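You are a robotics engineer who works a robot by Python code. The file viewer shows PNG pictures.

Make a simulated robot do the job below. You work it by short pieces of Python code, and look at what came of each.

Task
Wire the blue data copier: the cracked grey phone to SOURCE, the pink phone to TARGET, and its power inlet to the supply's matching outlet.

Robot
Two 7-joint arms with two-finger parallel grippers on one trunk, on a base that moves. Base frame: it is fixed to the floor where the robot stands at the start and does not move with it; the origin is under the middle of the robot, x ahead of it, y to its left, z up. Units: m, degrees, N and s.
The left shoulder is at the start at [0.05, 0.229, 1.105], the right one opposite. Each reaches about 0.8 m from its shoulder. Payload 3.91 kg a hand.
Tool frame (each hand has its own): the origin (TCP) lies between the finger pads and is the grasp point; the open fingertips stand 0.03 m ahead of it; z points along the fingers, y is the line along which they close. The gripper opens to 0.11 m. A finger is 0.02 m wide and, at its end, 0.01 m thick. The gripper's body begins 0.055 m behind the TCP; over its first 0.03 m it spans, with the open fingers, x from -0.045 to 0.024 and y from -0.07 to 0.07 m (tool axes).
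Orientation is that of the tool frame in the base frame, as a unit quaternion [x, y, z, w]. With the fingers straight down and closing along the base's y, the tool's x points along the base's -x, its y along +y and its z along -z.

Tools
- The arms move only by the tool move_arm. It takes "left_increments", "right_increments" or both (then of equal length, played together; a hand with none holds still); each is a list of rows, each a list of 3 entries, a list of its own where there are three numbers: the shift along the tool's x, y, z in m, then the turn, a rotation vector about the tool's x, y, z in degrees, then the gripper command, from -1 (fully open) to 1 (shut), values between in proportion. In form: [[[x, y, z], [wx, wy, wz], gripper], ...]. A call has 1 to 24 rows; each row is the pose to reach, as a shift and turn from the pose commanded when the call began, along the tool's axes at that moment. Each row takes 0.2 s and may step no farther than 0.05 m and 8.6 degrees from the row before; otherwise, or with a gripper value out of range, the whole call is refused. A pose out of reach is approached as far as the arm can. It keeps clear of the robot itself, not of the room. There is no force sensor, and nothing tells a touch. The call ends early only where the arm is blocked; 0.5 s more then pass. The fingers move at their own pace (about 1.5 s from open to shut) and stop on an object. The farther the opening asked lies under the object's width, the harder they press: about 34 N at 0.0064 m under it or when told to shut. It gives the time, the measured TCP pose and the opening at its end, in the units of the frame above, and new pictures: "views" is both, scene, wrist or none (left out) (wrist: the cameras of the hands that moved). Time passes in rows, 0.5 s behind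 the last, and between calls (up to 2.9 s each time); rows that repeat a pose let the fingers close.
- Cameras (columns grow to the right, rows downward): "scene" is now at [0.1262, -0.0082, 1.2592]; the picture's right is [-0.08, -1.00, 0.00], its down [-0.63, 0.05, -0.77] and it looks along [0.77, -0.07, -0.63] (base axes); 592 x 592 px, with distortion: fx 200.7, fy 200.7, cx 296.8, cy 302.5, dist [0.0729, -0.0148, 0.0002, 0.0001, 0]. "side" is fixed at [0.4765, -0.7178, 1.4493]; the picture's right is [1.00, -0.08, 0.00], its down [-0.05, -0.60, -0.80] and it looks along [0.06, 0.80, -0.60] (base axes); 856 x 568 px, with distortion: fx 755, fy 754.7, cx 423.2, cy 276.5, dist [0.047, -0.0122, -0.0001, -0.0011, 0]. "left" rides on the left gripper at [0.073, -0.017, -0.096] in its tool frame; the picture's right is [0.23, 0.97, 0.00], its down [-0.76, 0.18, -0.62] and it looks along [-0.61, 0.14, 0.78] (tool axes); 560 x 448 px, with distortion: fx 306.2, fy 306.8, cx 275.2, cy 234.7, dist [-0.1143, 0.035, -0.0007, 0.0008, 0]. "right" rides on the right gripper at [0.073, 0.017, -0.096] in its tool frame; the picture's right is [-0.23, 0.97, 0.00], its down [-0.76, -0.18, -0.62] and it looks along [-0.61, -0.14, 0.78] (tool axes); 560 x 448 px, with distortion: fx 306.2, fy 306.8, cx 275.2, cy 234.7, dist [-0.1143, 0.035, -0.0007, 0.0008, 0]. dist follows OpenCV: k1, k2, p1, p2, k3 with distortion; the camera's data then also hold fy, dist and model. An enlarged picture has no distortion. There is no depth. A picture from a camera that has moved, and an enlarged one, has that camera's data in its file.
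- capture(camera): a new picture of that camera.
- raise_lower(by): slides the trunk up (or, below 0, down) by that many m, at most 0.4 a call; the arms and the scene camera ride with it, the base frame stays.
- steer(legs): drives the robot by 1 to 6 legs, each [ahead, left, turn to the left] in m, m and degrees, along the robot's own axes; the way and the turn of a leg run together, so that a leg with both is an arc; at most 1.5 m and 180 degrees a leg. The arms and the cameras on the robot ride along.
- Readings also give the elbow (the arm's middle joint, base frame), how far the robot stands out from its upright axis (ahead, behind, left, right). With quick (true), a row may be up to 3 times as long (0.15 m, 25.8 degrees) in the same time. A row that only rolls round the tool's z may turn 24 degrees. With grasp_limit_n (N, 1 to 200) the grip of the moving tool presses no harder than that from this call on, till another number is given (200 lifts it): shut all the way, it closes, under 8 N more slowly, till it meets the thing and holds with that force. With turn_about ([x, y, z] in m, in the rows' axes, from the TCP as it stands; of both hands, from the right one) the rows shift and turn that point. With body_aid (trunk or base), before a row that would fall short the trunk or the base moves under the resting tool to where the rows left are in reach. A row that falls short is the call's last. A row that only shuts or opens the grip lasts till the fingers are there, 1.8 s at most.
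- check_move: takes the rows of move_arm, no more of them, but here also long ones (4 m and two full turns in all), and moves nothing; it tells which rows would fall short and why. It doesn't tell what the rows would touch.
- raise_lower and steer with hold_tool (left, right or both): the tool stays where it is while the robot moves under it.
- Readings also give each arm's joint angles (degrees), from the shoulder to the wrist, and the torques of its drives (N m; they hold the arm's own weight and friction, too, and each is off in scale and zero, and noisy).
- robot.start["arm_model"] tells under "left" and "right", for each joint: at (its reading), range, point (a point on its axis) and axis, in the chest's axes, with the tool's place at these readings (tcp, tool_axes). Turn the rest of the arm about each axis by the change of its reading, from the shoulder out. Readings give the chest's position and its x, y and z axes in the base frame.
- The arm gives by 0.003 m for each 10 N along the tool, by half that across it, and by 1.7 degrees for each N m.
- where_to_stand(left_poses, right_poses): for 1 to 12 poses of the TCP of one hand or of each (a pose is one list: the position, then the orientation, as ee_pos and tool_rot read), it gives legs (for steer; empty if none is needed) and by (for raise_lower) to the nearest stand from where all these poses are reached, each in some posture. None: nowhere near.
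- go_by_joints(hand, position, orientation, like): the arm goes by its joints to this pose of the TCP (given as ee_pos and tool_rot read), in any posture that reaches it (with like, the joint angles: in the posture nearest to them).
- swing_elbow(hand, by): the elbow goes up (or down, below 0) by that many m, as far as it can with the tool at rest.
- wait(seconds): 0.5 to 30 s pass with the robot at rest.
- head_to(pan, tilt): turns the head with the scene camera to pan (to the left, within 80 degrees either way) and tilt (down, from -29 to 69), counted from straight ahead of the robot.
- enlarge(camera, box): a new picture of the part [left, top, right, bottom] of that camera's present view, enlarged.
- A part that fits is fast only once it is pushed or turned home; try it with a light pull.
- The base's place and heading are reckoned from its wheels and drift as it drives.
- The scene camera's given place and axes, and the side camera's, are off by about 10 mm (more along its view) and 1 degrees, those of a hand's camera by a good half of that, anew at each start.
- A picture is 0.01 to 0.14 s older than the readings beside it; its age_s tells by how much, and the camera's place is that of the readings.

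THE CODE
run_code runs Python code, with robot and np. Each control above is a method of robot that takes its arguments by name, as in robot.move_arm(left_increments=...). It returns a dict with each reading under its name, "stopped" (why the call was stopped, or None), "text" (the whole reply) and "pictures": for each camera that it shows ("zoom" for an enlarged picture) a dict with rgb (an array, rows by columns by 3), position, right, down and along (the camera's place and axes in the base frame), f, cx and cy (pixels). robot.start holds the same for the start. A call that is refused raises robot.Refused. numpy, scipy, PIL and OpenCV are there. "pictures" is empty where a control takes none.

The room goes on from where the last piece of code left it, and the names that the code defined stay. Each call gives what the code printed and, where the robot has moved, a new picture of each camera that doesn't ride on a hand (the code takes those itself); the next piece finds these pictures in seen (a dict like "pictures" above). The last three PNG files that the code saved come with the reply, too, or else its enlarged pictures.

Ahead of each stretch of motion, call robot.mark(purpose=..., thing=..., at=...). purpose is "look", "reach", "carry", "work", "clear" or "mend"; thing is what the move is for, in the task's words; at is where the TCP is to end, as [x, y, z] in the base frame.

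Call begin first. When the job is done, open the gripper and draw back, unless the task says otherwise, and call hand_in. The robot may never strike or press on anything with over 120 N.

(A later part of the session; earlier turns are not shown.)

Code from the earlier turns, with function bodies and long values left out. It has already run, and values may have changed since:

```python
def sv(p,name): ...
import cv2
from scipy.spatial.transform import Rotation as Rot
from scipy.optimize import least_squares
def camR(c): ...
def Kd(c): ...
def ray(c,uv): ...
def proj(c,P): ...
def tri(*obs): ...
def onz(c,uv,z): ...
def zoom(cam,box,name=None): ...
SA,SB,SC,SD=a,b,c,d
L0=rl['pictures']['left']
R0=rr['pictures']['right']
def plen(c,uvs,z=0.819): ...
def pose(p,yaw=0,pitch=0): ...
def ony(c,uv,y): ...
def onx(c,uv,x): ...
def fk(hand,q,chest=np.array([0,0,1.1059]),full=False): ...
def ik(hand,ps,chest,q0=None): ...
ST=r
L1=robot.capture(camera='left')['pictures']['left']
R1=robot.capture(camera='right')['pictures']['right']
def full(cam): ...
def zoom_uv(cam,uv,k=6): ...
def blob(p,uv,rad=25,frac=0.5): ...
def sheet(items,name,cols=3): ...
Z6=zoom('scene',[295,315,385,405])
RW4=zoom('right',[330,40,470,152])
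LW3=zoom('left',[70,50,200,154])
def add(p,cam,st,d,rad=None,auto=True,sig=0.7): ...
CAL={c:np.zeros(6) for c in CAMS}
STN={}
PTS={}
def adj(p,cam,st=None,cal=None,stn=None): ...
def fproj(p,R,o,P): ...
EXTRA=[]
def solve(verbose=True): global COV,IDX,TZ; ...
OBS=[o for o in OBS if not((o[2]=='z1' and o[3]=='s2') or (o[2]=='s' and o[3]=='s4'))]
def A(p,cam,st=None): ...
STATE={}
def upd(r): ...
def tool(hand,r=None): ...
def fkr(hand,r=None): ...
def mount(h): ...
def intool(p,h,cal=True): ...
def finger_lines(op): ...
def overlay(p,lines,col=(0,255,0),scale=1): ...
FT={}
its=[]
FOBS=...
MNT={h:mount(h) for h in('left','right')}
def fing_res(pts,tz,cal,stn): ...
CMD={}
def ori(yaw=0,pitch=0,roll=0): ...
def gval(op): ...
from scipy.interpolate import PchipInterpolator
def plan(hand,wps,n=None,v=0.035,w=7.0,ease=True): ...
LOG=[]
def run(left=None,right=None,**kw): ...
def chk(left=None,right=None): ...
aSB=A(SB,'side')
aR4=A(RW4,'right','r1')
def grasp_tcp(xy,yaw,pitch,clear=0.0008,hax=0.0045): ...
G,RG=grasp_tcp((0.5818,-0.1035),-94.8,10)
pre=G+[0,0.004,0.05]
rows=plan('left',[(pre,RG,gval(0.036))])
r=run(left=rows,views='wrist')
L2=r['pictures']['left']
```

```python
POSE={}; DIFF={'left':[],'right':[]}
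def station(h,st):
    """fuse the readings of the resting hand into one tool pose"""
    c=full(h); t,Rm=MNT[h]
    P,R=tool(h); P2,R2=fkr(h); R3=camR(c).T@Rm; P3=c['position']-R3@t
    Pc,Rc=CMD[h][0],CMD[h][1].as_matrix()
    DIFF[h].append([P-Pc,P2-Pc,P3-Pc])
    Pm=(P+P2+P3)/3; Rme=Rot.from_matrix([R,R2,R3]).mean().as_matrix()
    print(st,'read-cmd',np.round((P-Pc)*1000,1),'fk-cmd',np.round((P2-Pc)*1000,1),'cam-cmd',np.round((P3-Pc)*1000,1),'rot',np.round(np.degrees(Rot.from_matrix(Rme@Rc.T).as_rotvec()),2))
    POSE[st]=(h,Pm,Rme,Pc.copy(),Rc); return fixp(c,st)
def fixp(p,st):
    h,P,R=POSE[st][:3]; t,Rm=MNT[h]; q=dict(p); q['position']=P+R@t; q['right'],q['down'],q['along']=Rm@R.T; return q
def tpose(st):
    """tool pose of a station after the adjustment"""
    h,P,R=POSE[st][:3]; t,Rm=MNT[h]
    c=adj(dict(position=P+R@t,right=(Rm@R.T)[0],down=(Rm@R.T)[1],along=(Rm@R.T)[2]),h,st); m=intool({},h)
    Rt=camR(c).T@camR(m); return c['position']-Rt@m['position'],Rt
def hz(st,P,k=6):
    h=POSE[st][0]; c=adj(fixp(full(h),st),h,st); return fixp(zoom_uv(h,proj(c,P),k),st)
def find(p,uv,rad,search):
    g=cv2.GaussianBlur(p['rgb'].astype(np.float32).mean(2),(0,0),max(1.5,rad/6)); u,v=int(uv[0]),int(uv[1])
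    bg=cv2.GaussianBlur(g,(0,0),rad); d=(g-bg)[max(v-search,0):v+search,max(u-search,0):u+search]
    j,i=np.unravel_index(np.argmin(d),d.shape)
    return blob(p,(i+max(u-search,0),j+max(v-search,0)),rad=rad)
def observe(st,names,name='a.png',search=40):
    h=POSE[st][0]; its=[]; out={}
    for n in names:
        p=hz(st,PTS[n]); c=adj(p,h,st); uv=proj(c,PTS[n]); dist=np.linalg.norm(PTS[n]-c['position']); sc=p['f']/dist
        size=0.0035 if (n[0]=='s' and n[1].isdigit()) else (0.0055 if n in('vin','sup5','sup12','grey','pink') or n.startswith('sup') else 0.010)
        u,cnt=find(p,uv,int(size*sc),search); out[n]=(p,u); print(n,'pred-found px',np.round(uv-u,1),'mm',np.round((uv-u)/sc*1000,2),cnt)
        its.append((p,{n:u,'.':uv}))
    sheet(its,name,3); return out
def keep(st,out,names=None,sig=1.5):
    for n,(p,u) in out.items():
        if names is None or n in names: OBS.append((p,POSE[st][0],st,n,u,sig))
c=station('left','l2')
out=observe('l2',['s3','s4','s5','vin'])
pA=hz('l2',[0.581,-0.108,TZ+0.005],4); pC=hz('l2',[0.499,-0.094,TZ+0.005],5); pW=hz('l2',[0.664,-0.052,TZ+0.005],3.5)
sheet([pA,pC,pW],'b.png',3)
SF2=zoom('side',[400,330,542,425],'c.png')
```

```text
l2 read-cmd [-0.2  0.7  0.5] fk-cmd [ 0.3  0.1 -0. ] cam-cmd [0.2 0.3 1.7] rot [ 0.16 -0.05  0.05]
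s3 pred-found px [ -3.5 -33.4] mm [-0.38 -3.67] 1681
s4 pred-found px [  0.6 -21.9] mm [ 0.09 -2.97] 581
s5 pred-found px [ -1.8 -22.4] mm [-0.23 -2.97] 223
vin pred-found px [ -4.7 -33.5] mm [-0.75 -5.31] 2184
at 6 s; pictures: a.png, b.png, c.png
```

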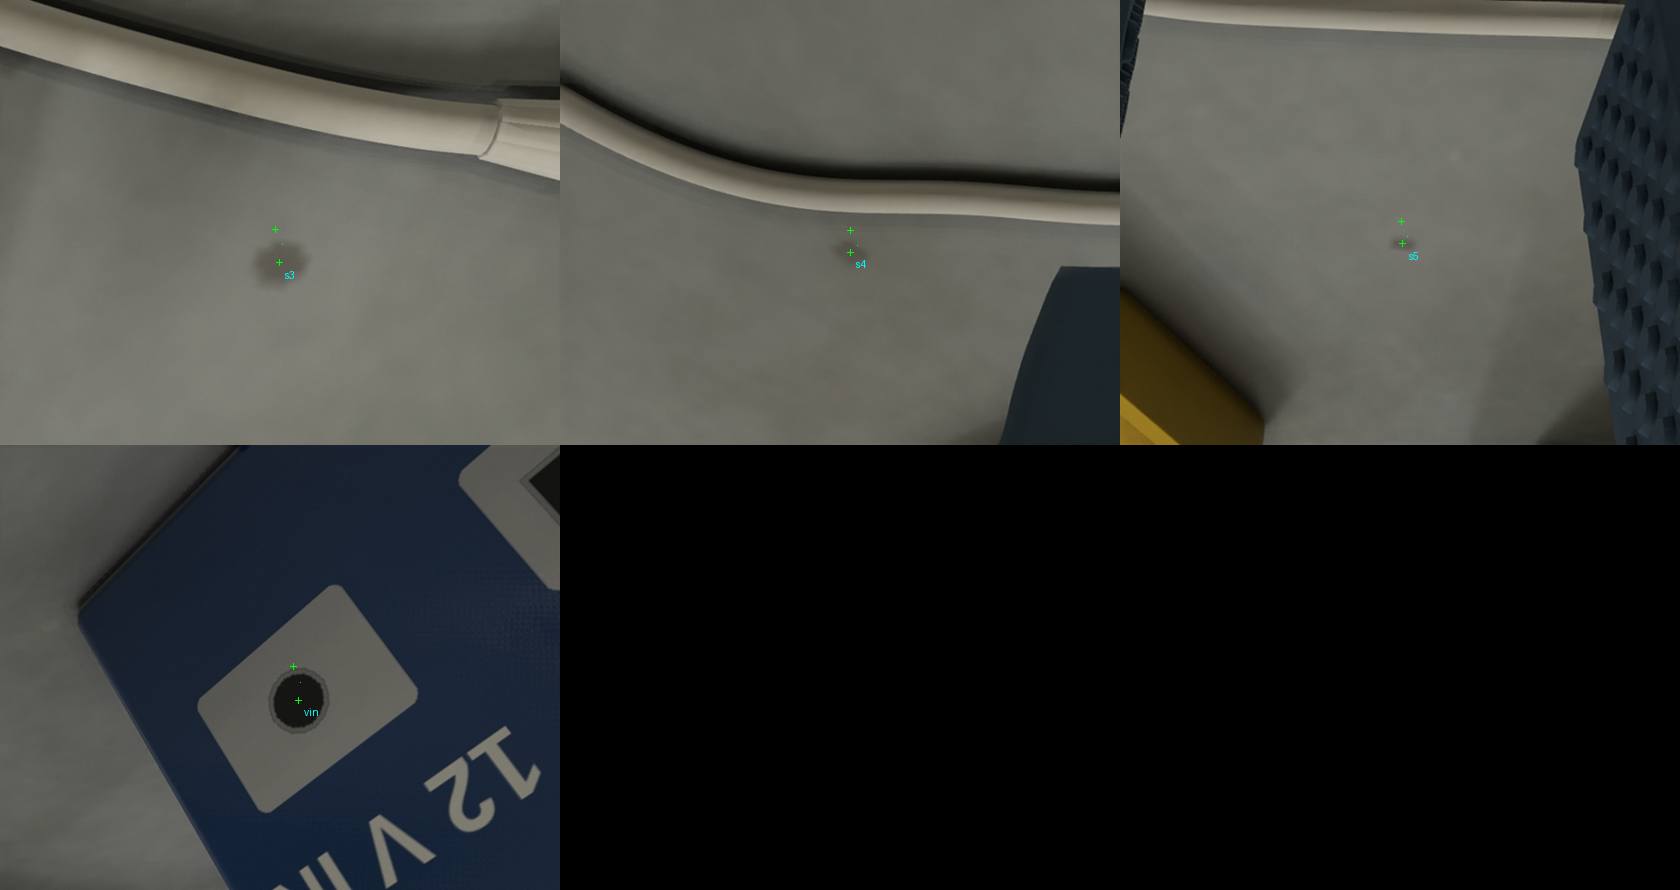

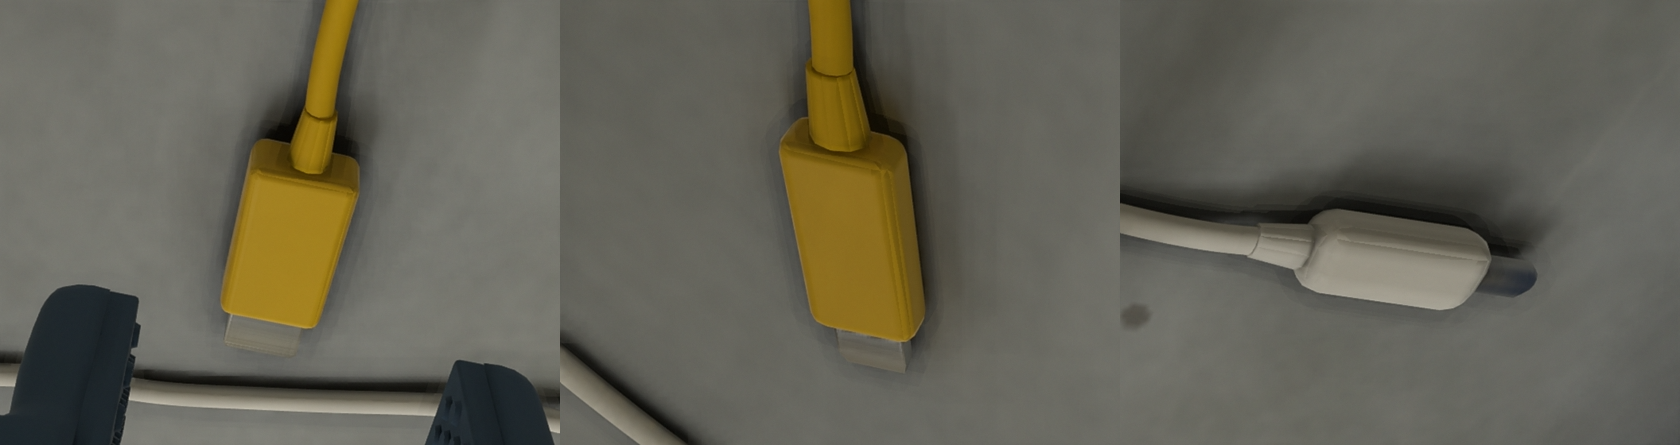

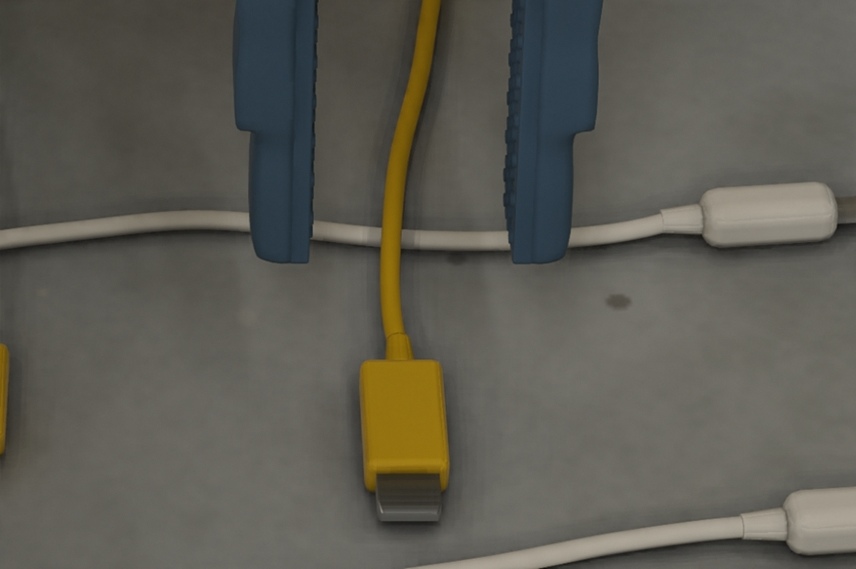

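```python
keep('l2',out)
FOBS+=[('left',pA,(1,-1),(138,297),0.0365),('left',pA,(1,1),(455,360),0.0365)]
TOBS=[(SF2,'side','s','l2',(-0.0095,0.0,0.03),(410.5,263),2.5)]
def tp_from(st,cal,stn):
    h,P,R=POSE[st][:3]; t,Rm=MNT[h]; Rc=Rm@R.T; d=cal[h]+stn[st]
    Rw=Rot.from_rotvec(d[3:]).as_matrix().T@Rc; ow=P+R@t+Rc.T@d[:3]
    Rmm=Rot.from_rotvec(cal[h][3:]).as_matrix().T@Rm; om=t+Rm.T@cal[h][:3]
    Rt=Rw.T@Rmm; return ow-Rt@om,Rt
def fing_res(pts,tz,cal,stn):
    res=[]
    for h,p,(sx,sy),uv,op in FOBS:
        t,R=MNT[h]; d=cal[h]
        res+=list((fproj(p,Rot.from_rotvec(d[3:]).as_matrix().T@R,t+R.T@d[:3],np.array([sx*0.0095,sy*(op/2+0.0005),0.03]))-uv)/4.0)
    for p,cam,cst,st,pt,uv,sg in TOBS:
        P,R=tp_from(st,cal,stn); Rc=camR(p); d=cal[cam]+stn[cst]
        res+=list((fproj(p,Rot.from_rotvec(d[3:]).as_matrix().T@Rc,p['position']+Rc.T@d[:3],P+R@np.array(pt))-uv)/sg)
    return res
EXTRA[:]=[fing_res]
solve(); print(np.array(fing_res(PTS,TZ,CAL,STN)))
print(tpose('l2')[0],STN['l2'])
# plug models: body length, width, height, tip length, width, height ; origin = centre of the body's front face, x along the tip
DIM={'A':[0.028,0.017,0.009,0.010,0.012,0.0045],'C':[0.025,0.013,0.0075,0.007,0.0083,0.0026],'B':[0.028,0.012,0.012,0.0095,0.0055,0.0055]}
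def boxl(x0,x1,w,h):
    c=[(x,sy*w/2,sz*h/2) for x in(x0,x1) for sy,sz in((1,1),(-1,1),(-1,-1),(1,-1))]
    return [(c[i],c[j]) for i,j in[(0,1),(1,2),(2,3),(3,0),(4,5),(5,6),(6,7),(7,4),(0,4),(1,5),(2,6),(3,7)]]
def plug_lines(kind,P,R):
    L,W,H,l,w,h=DIM[kind]
    return [(P+R@np.array(a),P+R@np.array(b)) for a,b in boxl(-L,0,W,H)+boxl(0,l,w,h)]
aA=adj(pA,'left','l2'); aF=adj(SF2,'side','s')
for k,o in {'tip top end L':((aA,(224,346)),(aF,(379,512))),'tip top end R':((aA,(294,357)),(aF,(439,512))),'rear top L':((aA,(249,165)),(aF,(361,360))),'rear top R':((aA,(356,183)),(aF,(441,360))),'front top L':((aA,(221,312)),(aF,(366,469))),'front top R':((aA,(315,330)),(aF,(447,469))),'relief end top':((aA,(321,118)),(aF,(397,333)))}.items(): print(k,*tri(*o))
```

```text
cost 19.77579468482888 n 52 TZ 0.8197420579608742 0.0006969900381512247
scene [-3.8708 -6.0546  6.9373] [-0.2078  0.1477  1.2094] +- [1.8 2.1 0.9]
side [-1.425  -1.5393  0.0172] [0.6317 0.491  0.0206] +- [2.3 1.7 2.2]
left [ 1.1778 -4.3373  2.1532] [ 0.5524 -0.4096  0.4855] +- [0.4 0.4 0.4]
right [-4.1877  1.992  -0.7285] [-1.347   0.1696 -0.1834] +- [0.5 0.5 0.5]
grey [0.744  0.0703 0.8534] [0.9 0.7 0.7]
pc [ 0.7437 -0.0456  0.8536] [0.8 0.7 0.7]
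s1 [0.7141 0.0007 0.8197] [0.8 0.7 0.7]
s2 [0.7307 0.0591 0.8197] [0.8 0.7 0.7]
s3 [ 0.6297 -0.0708  0.8198] [0.6 0.5 0.7]
s4 [ 0.5027 -0.1589  0.8197] [0.5 0.5 0.7]
s5 [ 0.5938 -0.1835  0.8198] [0.6 0.6 0.7]
s6 [0.6286 0.0893 0.8197] [0.8 0.7 0.7]
source [ 0.7438 -0.0875  0.8536] [0.8 0.7 0.7]
sup12 [ 0.6186 -0.2868  0.8535] [0.7 0.7 0.7]
sup5 [ 0.6187 -0.245   0.8535] [0.7 0.6 0.7]
target [ 0.7437 -0.0047  0.8536] [0.8 0.7 0.7]
vin [ 0.7438 -0.1284  0.8537] [0.8 0.7 0.7]
[ 0.082   0.2607  0.0241  0.1911 -0.0205  0.2766 -0.4089 -0.5235  0.1949  0.0792 -0.213  -0.9355 -0.0415  0.326  -0.2836 -0.2502  0.5294  0.2712
 -0.0089 -0.0423  0.3882 -0.6286]
[ 0.5821 -0.0942  0.898 ] [-0.0002 -0.0002  0.      0.0001  0.     -0.0005]
tip top end L [ 0.5741 -0.1286  0.8252] [0.00014518439037939854, 0.00014518439037917495]
tip top end R [ 0.5855 -0.1292  0.825 ] [0.0003202202081405109, 0.00032022020814033414]
rear top L [ 0.5748 -0.0925  0.8294] [0.00017355891332812757, 0.00017355891332837927]
rear top R [ 0.5901 -0.0933  0.8289] [0.0003462053640439045, 0.00034620536404388963]
front top L [ 0.5728 -0.1198  0.8277] [0.0002944785935905205, 0.0002944785935908632]
front top R [ 0.5879 -0.121   0.8277] [0.00018367321184834708, 0.00018367321184857842]
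relief end top [ 0.5832 -0.0846  0.8282] [0.00018967890453903122, 0.0001896789045387052]
at 6 s; pictures: none, as the robot has not moved
```

```python
from scipy.ndimage import map_coordinates
RAD={'A':0.0015,'C':0.0015,'B':0.003}
def pj(c,P):
    q=(np.atleast_2d(P)-c['position'])@camR(c).T
    return np.c_[c['f']*q[:,0]/q[:,2]+c['cx'],c.get('fy',c['f'])*q[:,1]/q[:,2]+c['cy']],q
SPH=np.array([[np.cos(a)*np.cos(b),np.sin(a)*np.cos(b),np.sin(b)] for a in np.linspace(0,2*np.pi,16,endpoint=False) for b in np.radians([-90,-67.5,-45,-22.5,0,22.5,45,67.5,90])])
SG=np.array([[i,j,k] for i in(-1,1) for j in(-1,1) for k in(-1,1)])
def body_pts(L,W,H,r):
    c=SG*np.array([L/2-r,W/2-r,H/2-r])+[-L/2,0,0]
    return np.vstack([c[i]+r*SPH[(SPH*SG[i]>=-1e-9).all(1)] for i in range(8)])
def hull(c,P): return cv2.convexHull(pj(c,P)[0].astype(np.float32))[:,0]
def finger_pts(P,R,op):
    out=[]
    for s in(1,-1):
        a=[(x,s*(op/2+y),z) for x in(-0.0108,0.0108) for y in(-0.0008,0.0115) for z in(0.0308,0.0)]
        b=[(x,s*(op/2+y),z) for x in(-0.0122,0.0122) for y in(-0.0008,0.0155) for z in(0.008,-0.055)]
        out+=[P+np.array(a)@R.T,P+np.array(b)@R.T]
    return out
def score(rgb,col):
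    f=cv2.GaussianBlur(rgb.astype(np.float32),(0,0),0.9); r,g,b=f[...,0],f[...,1],f[...,2]; s=r+g+b+15
    return {'yellow':((r+g)/2-b)/s,'red':(r-(g+b)/2)/s,'white':s/500}[col]
def fit_plug(kind,col,views,P,R,dims=False,occ=(),srch=(14,7,4,3),prior=(0.002,4.0),name='a.png',extra=None):
    """views: calibrated pictures; P,R: start pose (origin: centre of the body's front face)"""
    D=np.array(DIM[kind][:3]+[RAD[kind]]); l,w,h=DIM[kind][3:]; P0,R0_=np.array(P,float),np.array(R); x=np.zeros(10); D0=D.copy()
    Sc=[score(v['rgb'],col) for v in views]
    def get(x): return P0+x[:3],R0_@Rot.from_rotvec(x[3:6]).as_matrix(),D0+(x[6:] if dims else 0)
    for sr in srch:
        P,R,D=get(x); V=P+body_pts(*D)@R.T; E=[]
        for c,S in zip(views,Sc):
            H=hull(c,V); cen=H.mean(0)
            oth=[hull(c,P+(SG*[l/2,w/2+0.0004,h/2+0.0004]+[l/2,0,0])@R.T),hull(c,P+(SG*[0.008,0.0036,0.0036]+[-D[0]-0.008,0,0])@R.T)]+[hull(c,o) for o in occ]
            pts=[];ns=[]; per=np.r_[0,np.cumsum(np.linalg.norm(np.roll(H,-1,0)-H,axis=1))]
            for s in np.arange(0,per[-1],3.0):
                i=np.searchsorted(per,s,'right')-1; a,b=H[i],H[(i+1)%len(H)]; d=(b-a)/max(np.linalg.norm(b-a),1e-6); q=a+d*(s-per[i]); n=np.array([d[1],-d[0]])
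                if n@(q-cen)<0: n=-n
                if not(sr<q[0]<S.shape[1]-sr and sr<q[1]<S.shape[0]-sr): continue
                if any(cv2.pointPolygonTest(o,(float(q[0]),float(q[1])),True)>-2 for o in oth): continue
                ts=np.arange(-sr-1,sr+1.01,0.25); pr=map_coordinates(S,[q[1]+ts*n[1],q[0]+ts*n[0]],order=1); g=pr[:-8]-pr[8:]; j=np.argmax(g)
                if g[j]>(0.04 if col!='white' else 0.03) and 0<j<len(g)-1: pts.append(q+n*ts[j+4]); ns.append(n)
            E.append((np.array(pts).reshape(-1,2),np.array(ns).reshape(-1,2)))
        def f(x):
            P,R,D=get(x); V=P+body_pts(*D)@R.T; res=[]
            for c,(e,n) in zip(views,E):
                res.append(((pj(c,V)[0]@n.T).max(0)-(e*n).sum(1))/2.0)
            res+=[x[:3]/prior[0],x[3:6]/np.radians(prior[1]),x[6:]/0.0015]
            if extra: res.append(np.array(extra(P,R,D)))
            return np.concatenate(res)
        s=least_squares(f,x,x_scale=np.r_[[1e-3]*3,[0.03]*3,[1e-3]*4],loss='soft_l1',f_scale=0.7); x=s.x
    P,R,D=get(x); sd=np.sqrt(np.diag(np.linalg.inv(s.jac.T@s.jac)))
    e=Rot.from_matrix(R).as_euler('ZYX',degrees=True)
    print('front',P,'yaw,nose-down,roll',np.round(e,2),'dims',D,'sd',np.round(sd[:3]*1000,2),np.round(np.degrees(sd[3:6]),2),'med px',np.median(np.abs(s.fun))*2,[len(e_[0]) for e_ in E])
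    its=[]
    for c,(e,n) in zip(views,E):
        q=overlay(c,[(P+R@np.array(a),P+R@np.array(b)) for a,b in boxl(0,l,w,h)],(0,255,255)); im=q['rgb']
        cv2.polylines(im,[np.round(hull(c,P+body_pts(*D)@R.T)*16).astype(np.int32)],True,(0,255,0),1,cv2.LINE_AA,4)
        for u in e: im[int(round(u[1])),int(round(u[0]))]=(255,0,255)
        its.append(q)
    if name: sheet(its,name,2)
    return P,R,D
def yawR(y,p=0,r=0): return Rot.from_euler('ZYX',[y,p,r],degrees=True).as_matrix()
RWa=zoom_uv('right',(376,135),6); ZYa=zoom_uv('scene',(325,350),6)
vs=[aA,aF,adj(RWa,'right','r1'),adj(ZYa,'scene','z1')]
Pp,Rp,D=fit_plug('A','yellow',vs[:3],[0.5803,-0.1205,TZ+0.0045],yawR(-94.5,2),dims=True)
aC=adj(pC,'left','l2')
Pc,Rc,Dc=fit_plug('C','yellow',[aC,adj(SB,'side','s'),adj(RW4,'right','r1')],[0.499,-0.1055,TZ+0.004],yawR(-94.5,2),dims=True,name='b.png')
```

```text
front [ 0.5806 -0.1199  0.8239] yaw,nose-down,roll [-94.4    4.31   1.09] dims [0.0271 0.0155 0.0091 0.0015] sd [0.08 0.32 0.28] [0.71 0.83 0.24] med px 0.42188462746904065 [130, 100, 83]
front [ 0.4987 -0.1044  0.8231] yaw,nose-down,roll [-96.     3.59  -0.3 ] dims [0.0242 0.0121 0.0076 0.0015] sd [0.12 0.22 0.23] [1.31 0.87 0.46] med px 0.6023370062037827 [138, 80, 57]
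at 6 s; pictures: a.png, b.png
```

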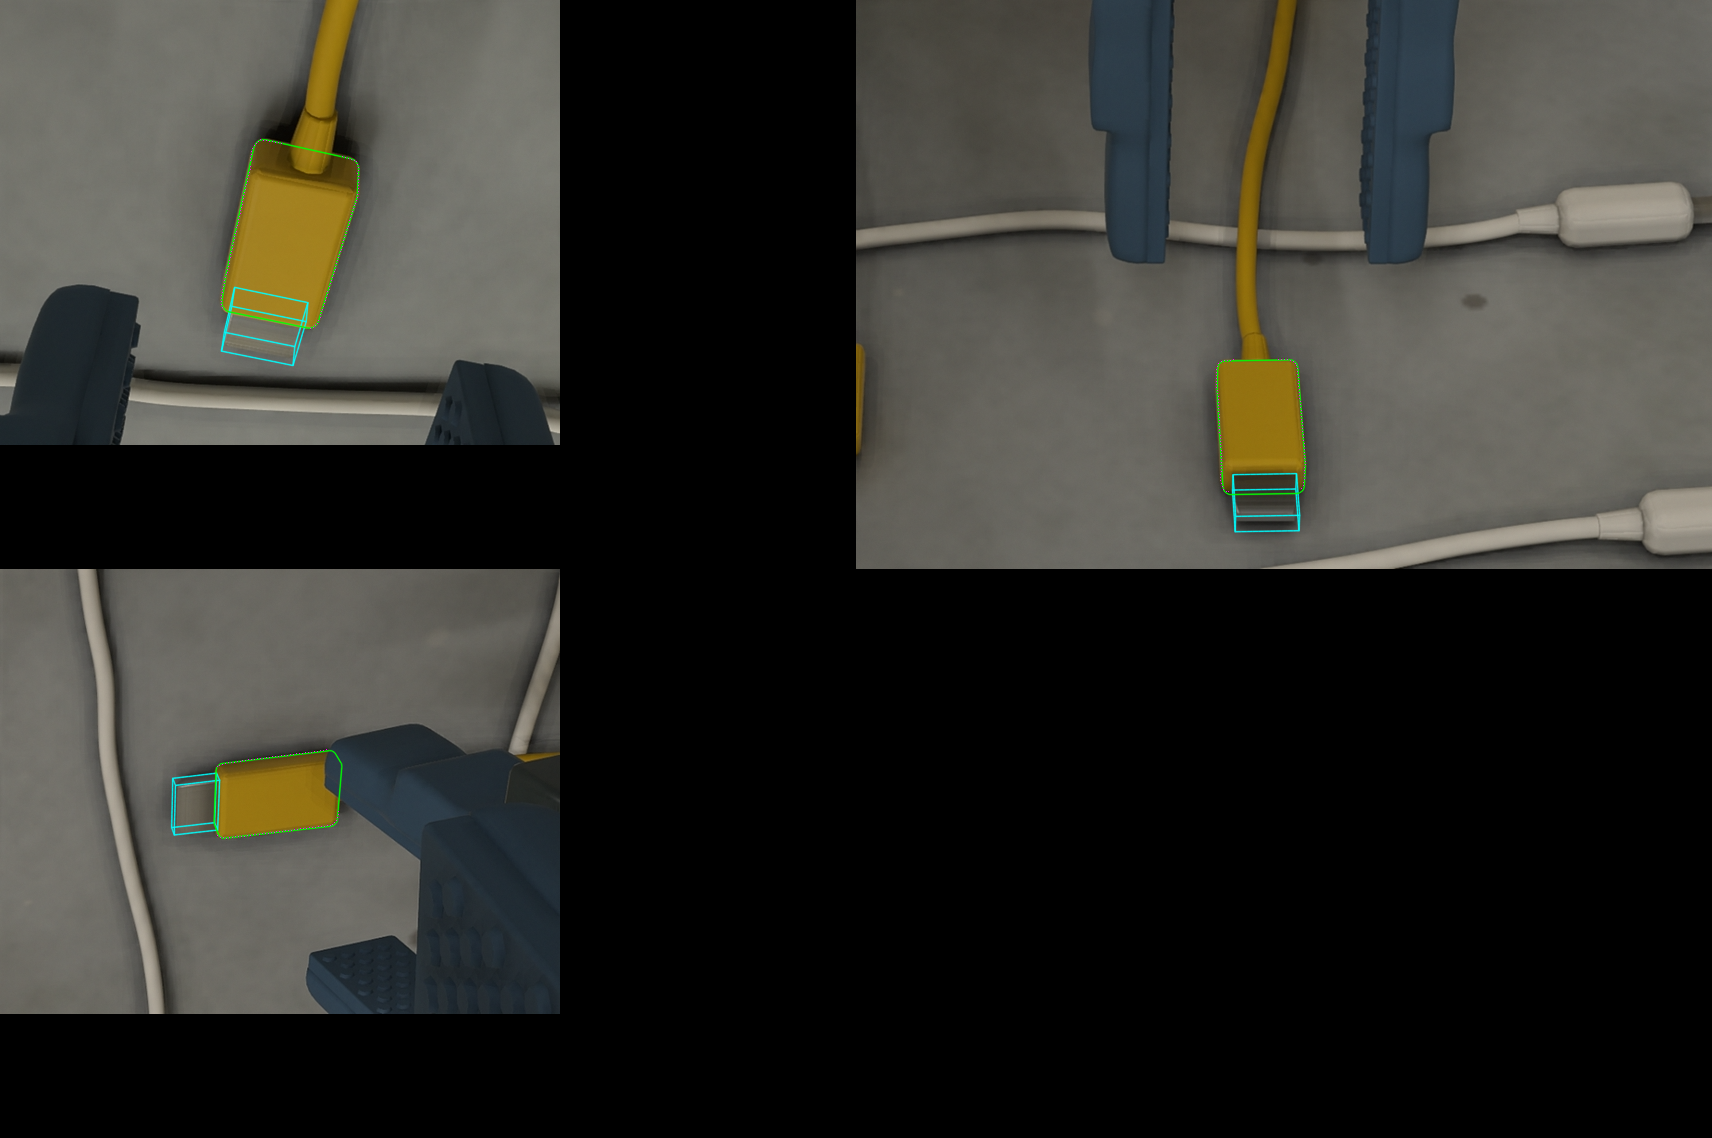

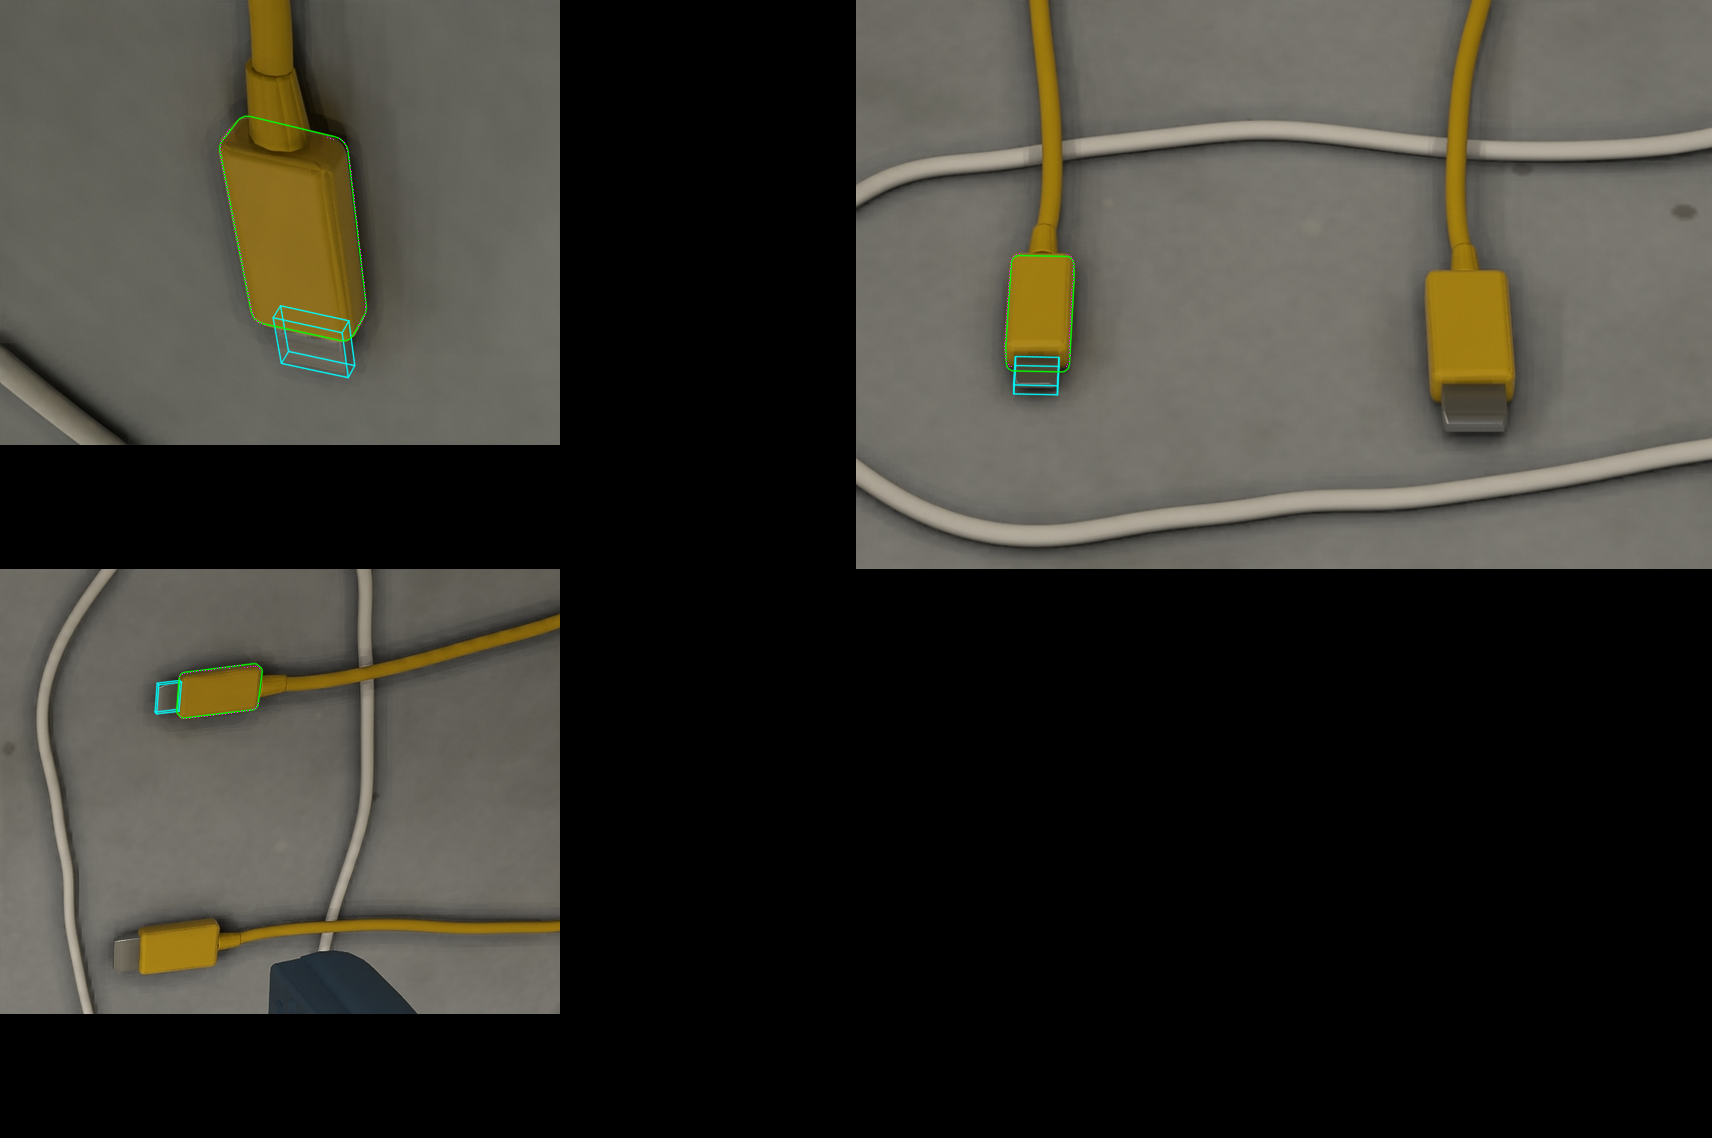

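```python
DIM['A']=[0.027,0.0155,0.009,0.0093,0.012,0.0045]; DIM['C']=[0.024,0.012,0.0075,0.0065,0.0083,0.0026]
xy=(Pp+Rp@[-0.015,0,0])[:2]
G,RG=grasp_tcp(xy,-94.4,10,clear=0.0006); G=G-[0,0.0004,0.0004]; print(G)
rows=plan('left',[(G,RG,gval(0.028))],n=5)
rows+=[[rows[-1][0],rows[-1][1],gval(0.028)],[rows[-1][0],rows[-1][1],1.0]]
r=run(left=rows)
c=station('left','l3')
Pt,Rt=tpose('l3')
p1=hz('l3',Pp+Rp@[-0.01,0,0],3.5); p2=zoom('side',[400,350,542,445]); p3=zoom_uv('right',(376,135),6)
occ=finger_pts(Pt,Rt,STATE['left_opening']+0.001)
Pp2,Rp2,_=fit_plug('A','yellow',[adj(p1,'left','l3'),adj(p2,'side','s'),adj(p3,'right','r1')],Pp,Rp,occ=occ)
print('in tool',Rt.T@(Pp2-Pt),Rt.T@Rp2)
```

```text
[ 0.5821 -0.1006  0.8512]
left cmd [ 0.5821 -0.1006  0.8512] err mm [-0.5  1.5  0.4] deg [-0.24 -0.06 -0.07] open 0.0151 
  q [84.9, 0.8, -95.3, 73.6, 90.4, -74.0, -22.0] tau [14.2, -0.24, 4.89, -0.34, -0.19, 0.18, -0.04] elbow [0.4766, 0.2095, 1.074]
l3 read-cmd [-0.5  1.5  0.4] fk-cmd [-0.6  0.3  0.3] cam-cmd [-0.3 -0.4  1.9] rot [-0.18 -0.   -0.09]
front [ 0.58   -0.1202  0.8246] yaw,nose-down,roll [-93.49   3.19   0.52] dims [0.027  0.0155 0.009  0.0015] sd [0.13 0.11 0.28] [1.17 0.79 0.49] med px 0.44162666129472766 [17, 20, 11]
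in tool [-0.0149 -0.0001  0.0306] [[-0.9728  0.0152 -0.2312]
 [ 0.0174  0.9998 -0.0078]
 [ 0.2311 -0.0116 -0.9729]]
at 8 s; pictures: scene, side, a.png
```

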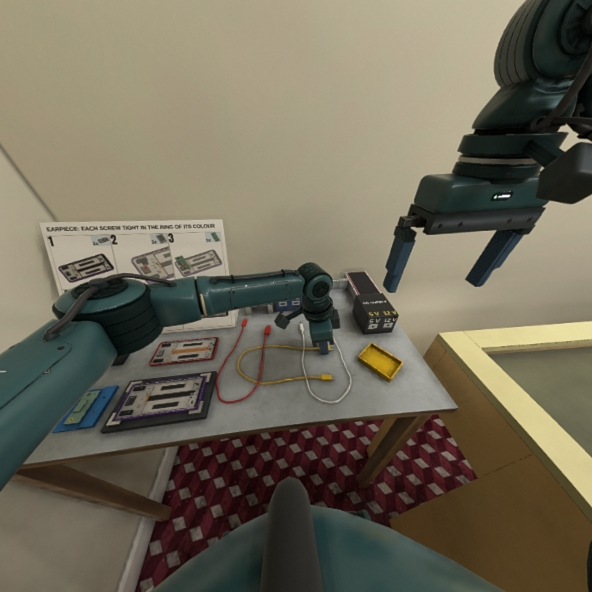

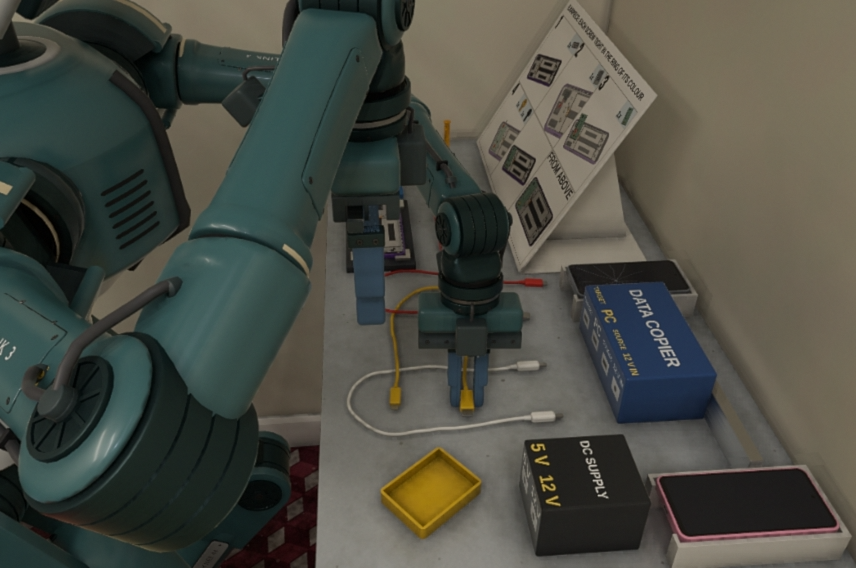

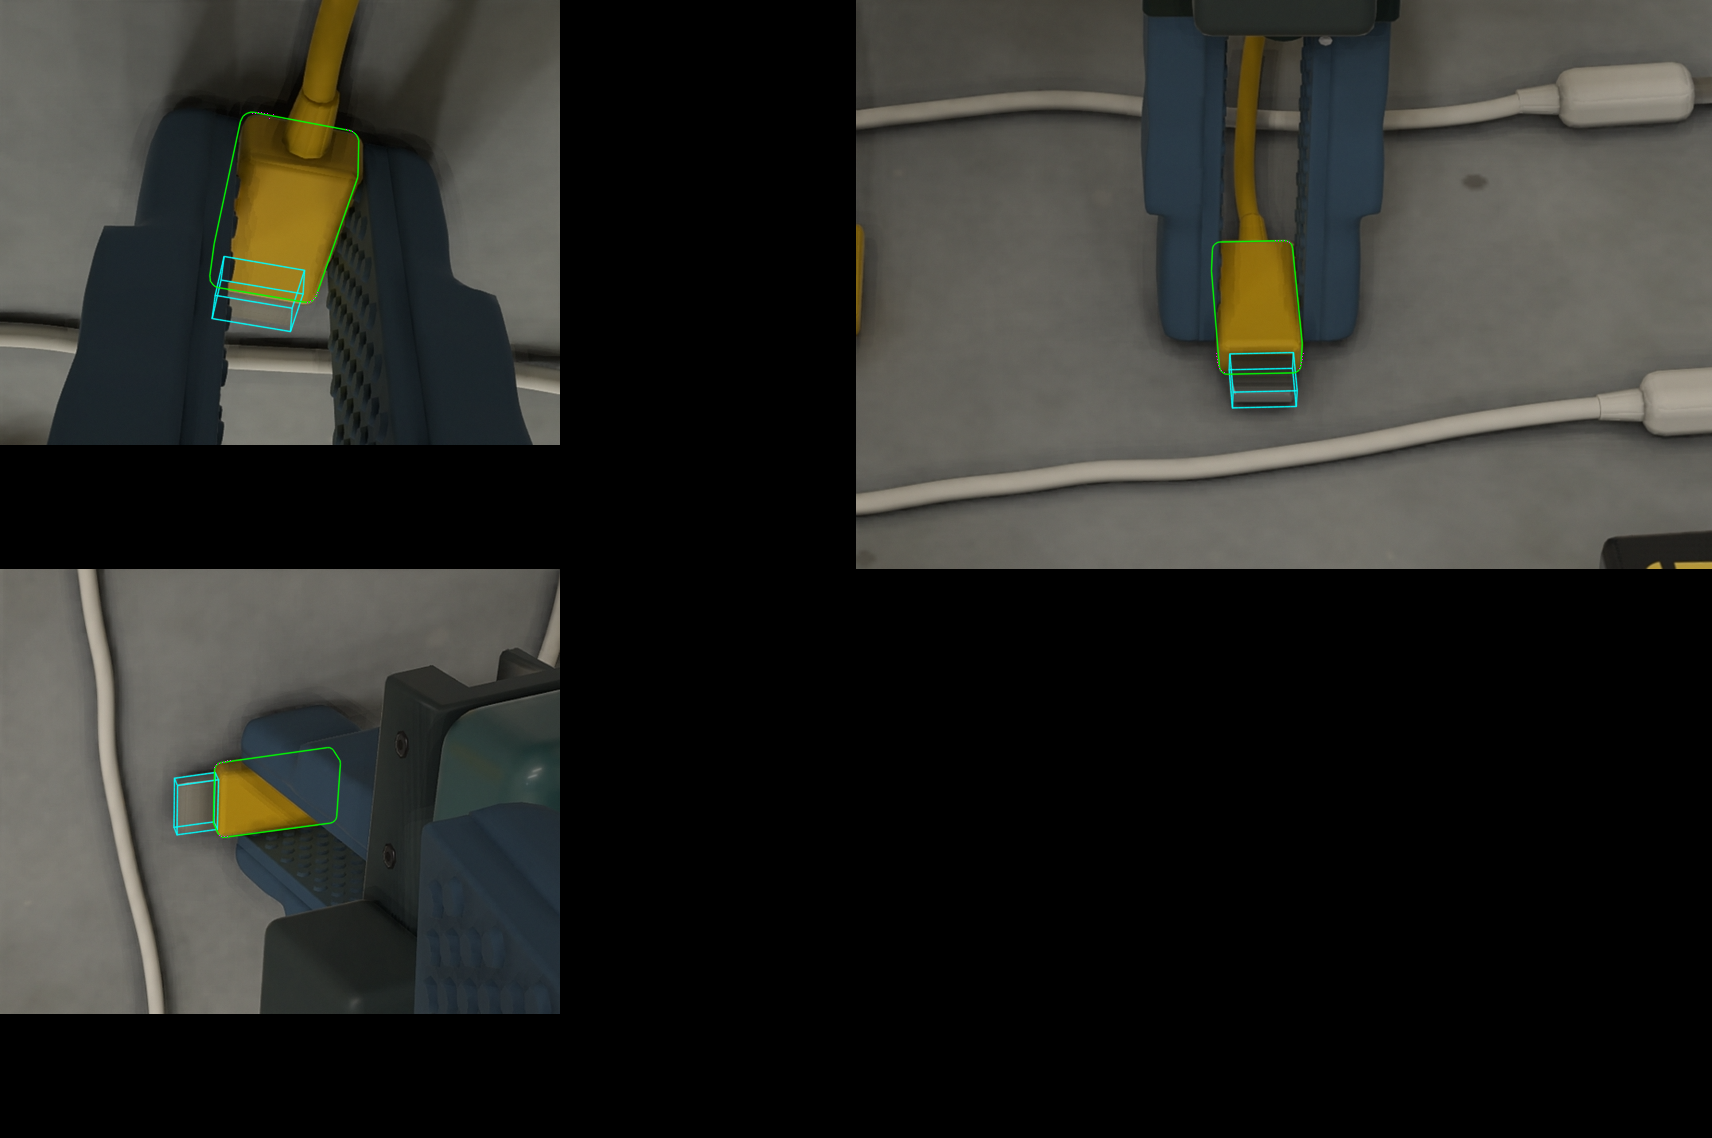

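```python
def finger_pts(P,R,op):
    out=[]
    for s in(1,-1):
        a=[(x,s*(op/2+y),z) for x in(-0.0097,0.0097) for y in(0.0,0.0105) for z in(0.03,0.0)]
        b=[(x,s*(op/2+y),z) for x in(-0.0112,0.0112) for y in(0.0,0.014) for z in(0.006,-0.055)]
        out+=[P+np.array(a)@R.T,P+np.array(b)@R.T]
    return out
out=observe('l3',['s3','s4','s5','vin'],name='b.png')
keep('l3',out); solve(False); print(STN['l3'],TZ,PTS['target'])
Pt,Rt=tpose('l3')
occ=finger_pts(Pt,Rt,STATE['left_opening'])
Pp2,Rp2,_=fit_plug('A','yellow',[adj(p1,'left','l3'),adj(p2,'side','s'),adj(p3,'right','r1')],Pp,Rp,occ=occ,prior=(0.001,2.0))
print('in tool',Rt.T@(Pp2-Pt),Rt.T@Rp2, Pt-CMD['left'][0])
REF=p1
```

```text
s3 pred-found px [  5.8 -13.2] mm [ 0.48 -1.08] 2509
s4 pred-found px [-0.6 -4.7] mm [-0.07 -0.56] 685
s5 pred-found px [ 1.2 -4.7] mm [ 0.14 -0.55] 251
vin pred-found px [33.  -4.5] mm [ 4.79 -0.66] 1112
[-0.0002 -0.0004 -0.0009  0.0002  0.0029 -0.0011] 0.8195712073371183 [ 0.744  -0.0053  0.8534]
front [ 0.5804 -0.12    0.8238] yaw,nose-down,roll [-93.35   3.22  -0.1 ] dims [0.027  0.0155 0.009  0.0015] sd [0.13 0.12 0.31] [1.2  0.92 0.46] med px 0.5104990196983834 [26, 33, 17]
in tool [-0.0156  0.0002  0.0318] [[-0.9728  0.0174 -0.2312]
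 [ 0.017   0.9998  0.004 ]
 [ 0.2312 -0.     -0.9729]] [-0.0004  0.0015  0.0011]
at 8 s; pictures: b.png, a.png
```

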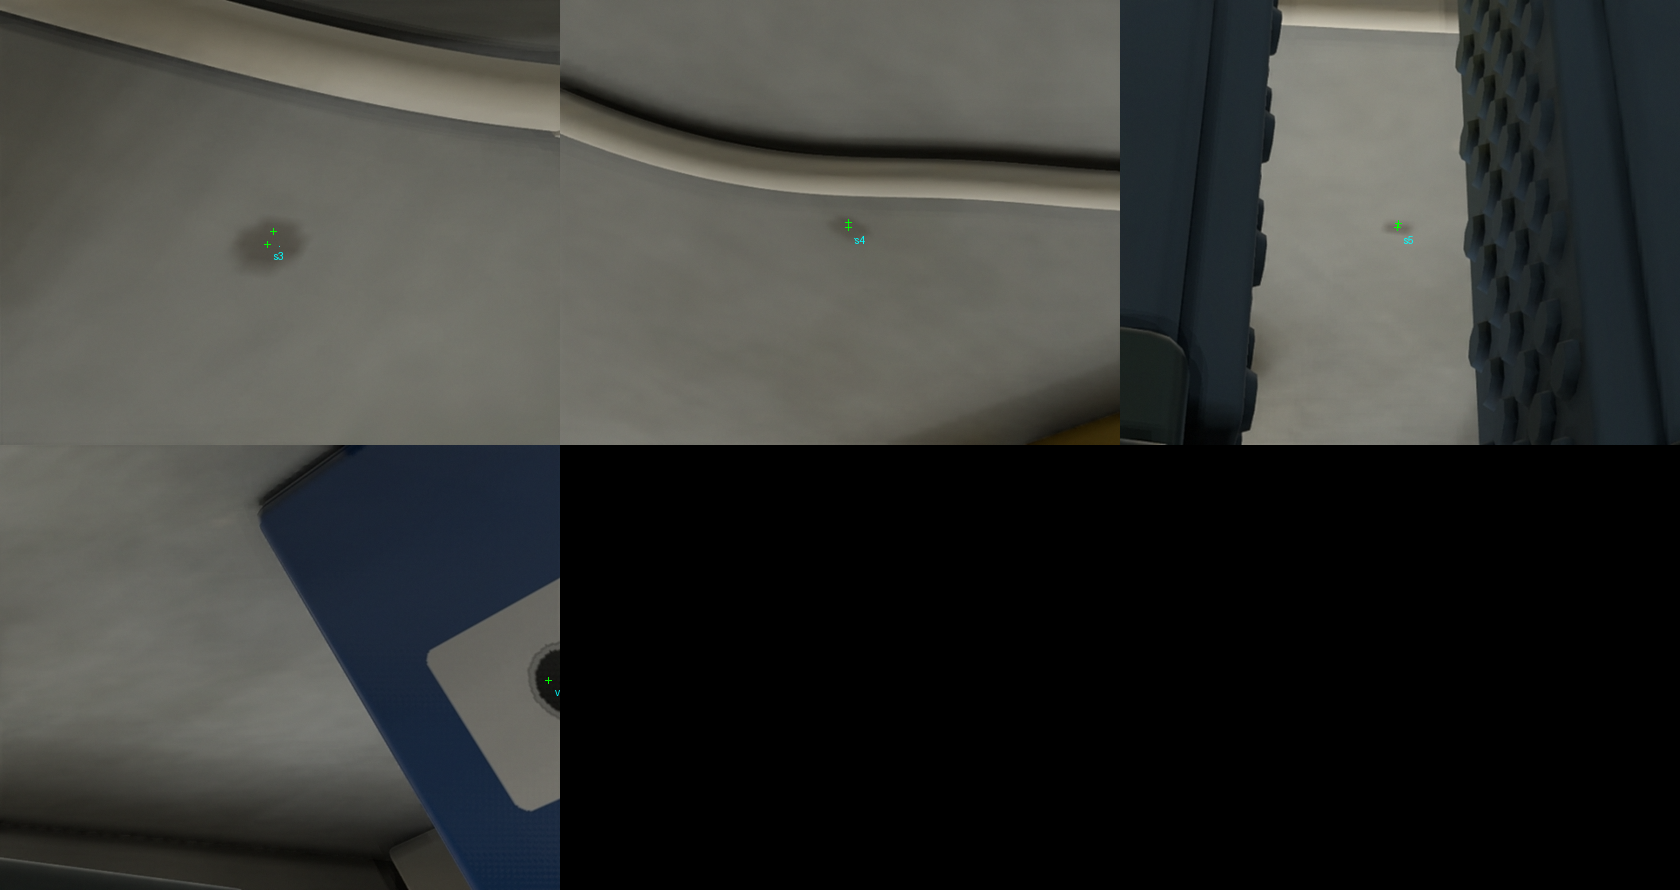

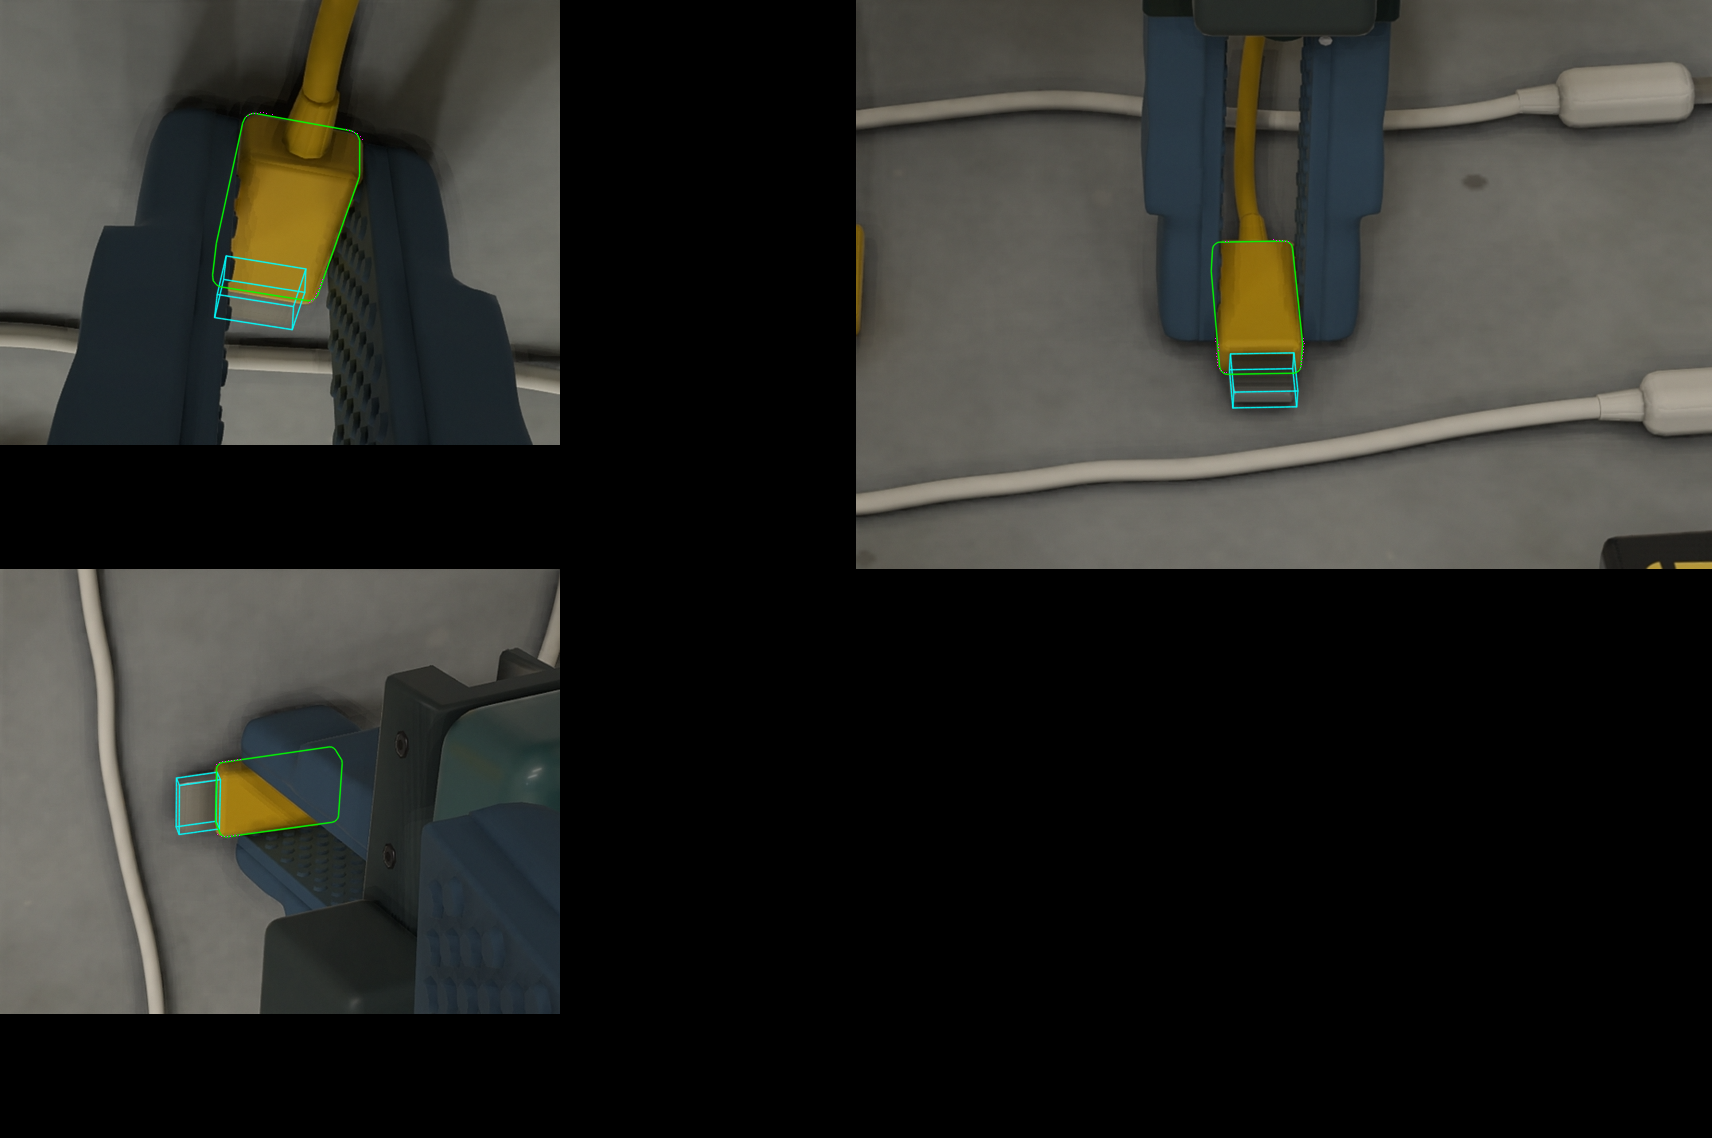

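```python
OBS=[o for o in OBS if not(o[2]=='l3' and o[3]=='vin')]
solve(False); print(STN['l3'],TZ,PTS['target'])
Pt,Rt=tpose('l3')
def square(Rt,wy=0.3,wo=0.0002,Pt=None):
    def e(P,R,D):
        M=Rt.T@R; out=[M[1,0]/np.radians(wy),M[1,2]/np.radians(wy)]
        return out
    return e
occ=finger_pts(Pt,Rt,STATE['left_opening'])
Pp2,Rp2,_=fit_plug('A','yellow',[adj(p1,'left','l3'),adj(p2,'side','s'),adj(p3,'right','r1')],Pp,Rp,occ=occ,prior=(0.001,2.0),extra=square(Rt),name=None)
HOLD={'left':(Rt.T@(Pp2-Pt),Rt.T@Rp2)}; print(HOLD, Pt-CMD['left'][0])
def tcp_for(h,front,yaw=0.0,Rp=None):
    t,M=HOLD[h]; R=(yawR(yaw) if Rp is None else Rp)@M.T
    return np.array(front)-R@t,Rot.from_matrix(R)
OFF={'left':np.array([0,0.0005,0.0007]),'right':np.zeros(3)}
T,RT=tcp_for('left',PTS['target']-[DIM['A'][3]+0.010,0,0]); T=T-OFF['left']
P0,R0_,_=CMD['left']
mid=P0+0.12*(T-P0)*[1,1,0]+[0,0,0.022]
rows=plan('left',[(mid,R0_*Rot.from_rotvec(0.1*(R0_.inv()*RT).as_rotvec()),1.0),(T,RT,1.0)],w=6.5); print(len(rows),T)
chk(left=rows)
robot.mark(purpose='carry',thing="yellow cable's USB-A plug to TARGET",at=list(map(float,T)))
r=run(left=rows)
c=station('left','l4'); sv(c,'a.png')
p1=hz('l4',PTS['target']-[0.02,0,0],3); p2=zoom('side',[510,265,652,360]); p3=zoom_uv('scene',proj(adj(full('scene'),'scene','z1'),PTS['target']),6)
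sheet([p1,p2,p3],'b.png',2)
```

```text
[ 0.0001 -0.0003 -0.0003  0.0001  0.0001 -0.0004] 0.8198846679955196 [ 0.7437 -0.0051  0.8537]
front [ 0.5801 -0.12    0.8243] yaw,nose-down,roll [-94.49   2.97   0.01] dims [0.027  0.0155 0.009  0.0015] sd [0.09 0.11 0.24] [0.29 0.68 0.23] med px 0.4212363737144216 [26, 29, 16]
{'left': (array([-0.0152, -0.0001,  0.031 ]), array([[-0.9738, -0.0003, -0.2274],
       [-0.0002,  1.    , -0.0002],
       [ 0.2274, -0.0001, -0.9738]]))} [-0.0004  0.0009  0.0009]
18 [ 0.7026 -0.0056  0.8798]
every row is in reach
left cmd [ 0.7026 -0.0056  0.8798] err mm [-1.1  1.4 -0.1] deg [-0.08  0.18 -0.25] open 0.0152 
  q [89.5, 4.9, -97.9, 62.1, 82.1, -75.7, 59.0] tau [17.17, 0.17, 5.07, 0.16, -0.3, 0.21, -0.05] elbow [0.4807, 0.2353, 1.1034]
l4 read-cmd [-1.1  1.4 -0.1] fk-cmd [ 0.6 -0.   0.4] cam-cmd [-0.3  0.9  1.4] rot [-0.09  0.1  -0.21]
at 12 s; pictures: scene, side, a.png, b.png
```

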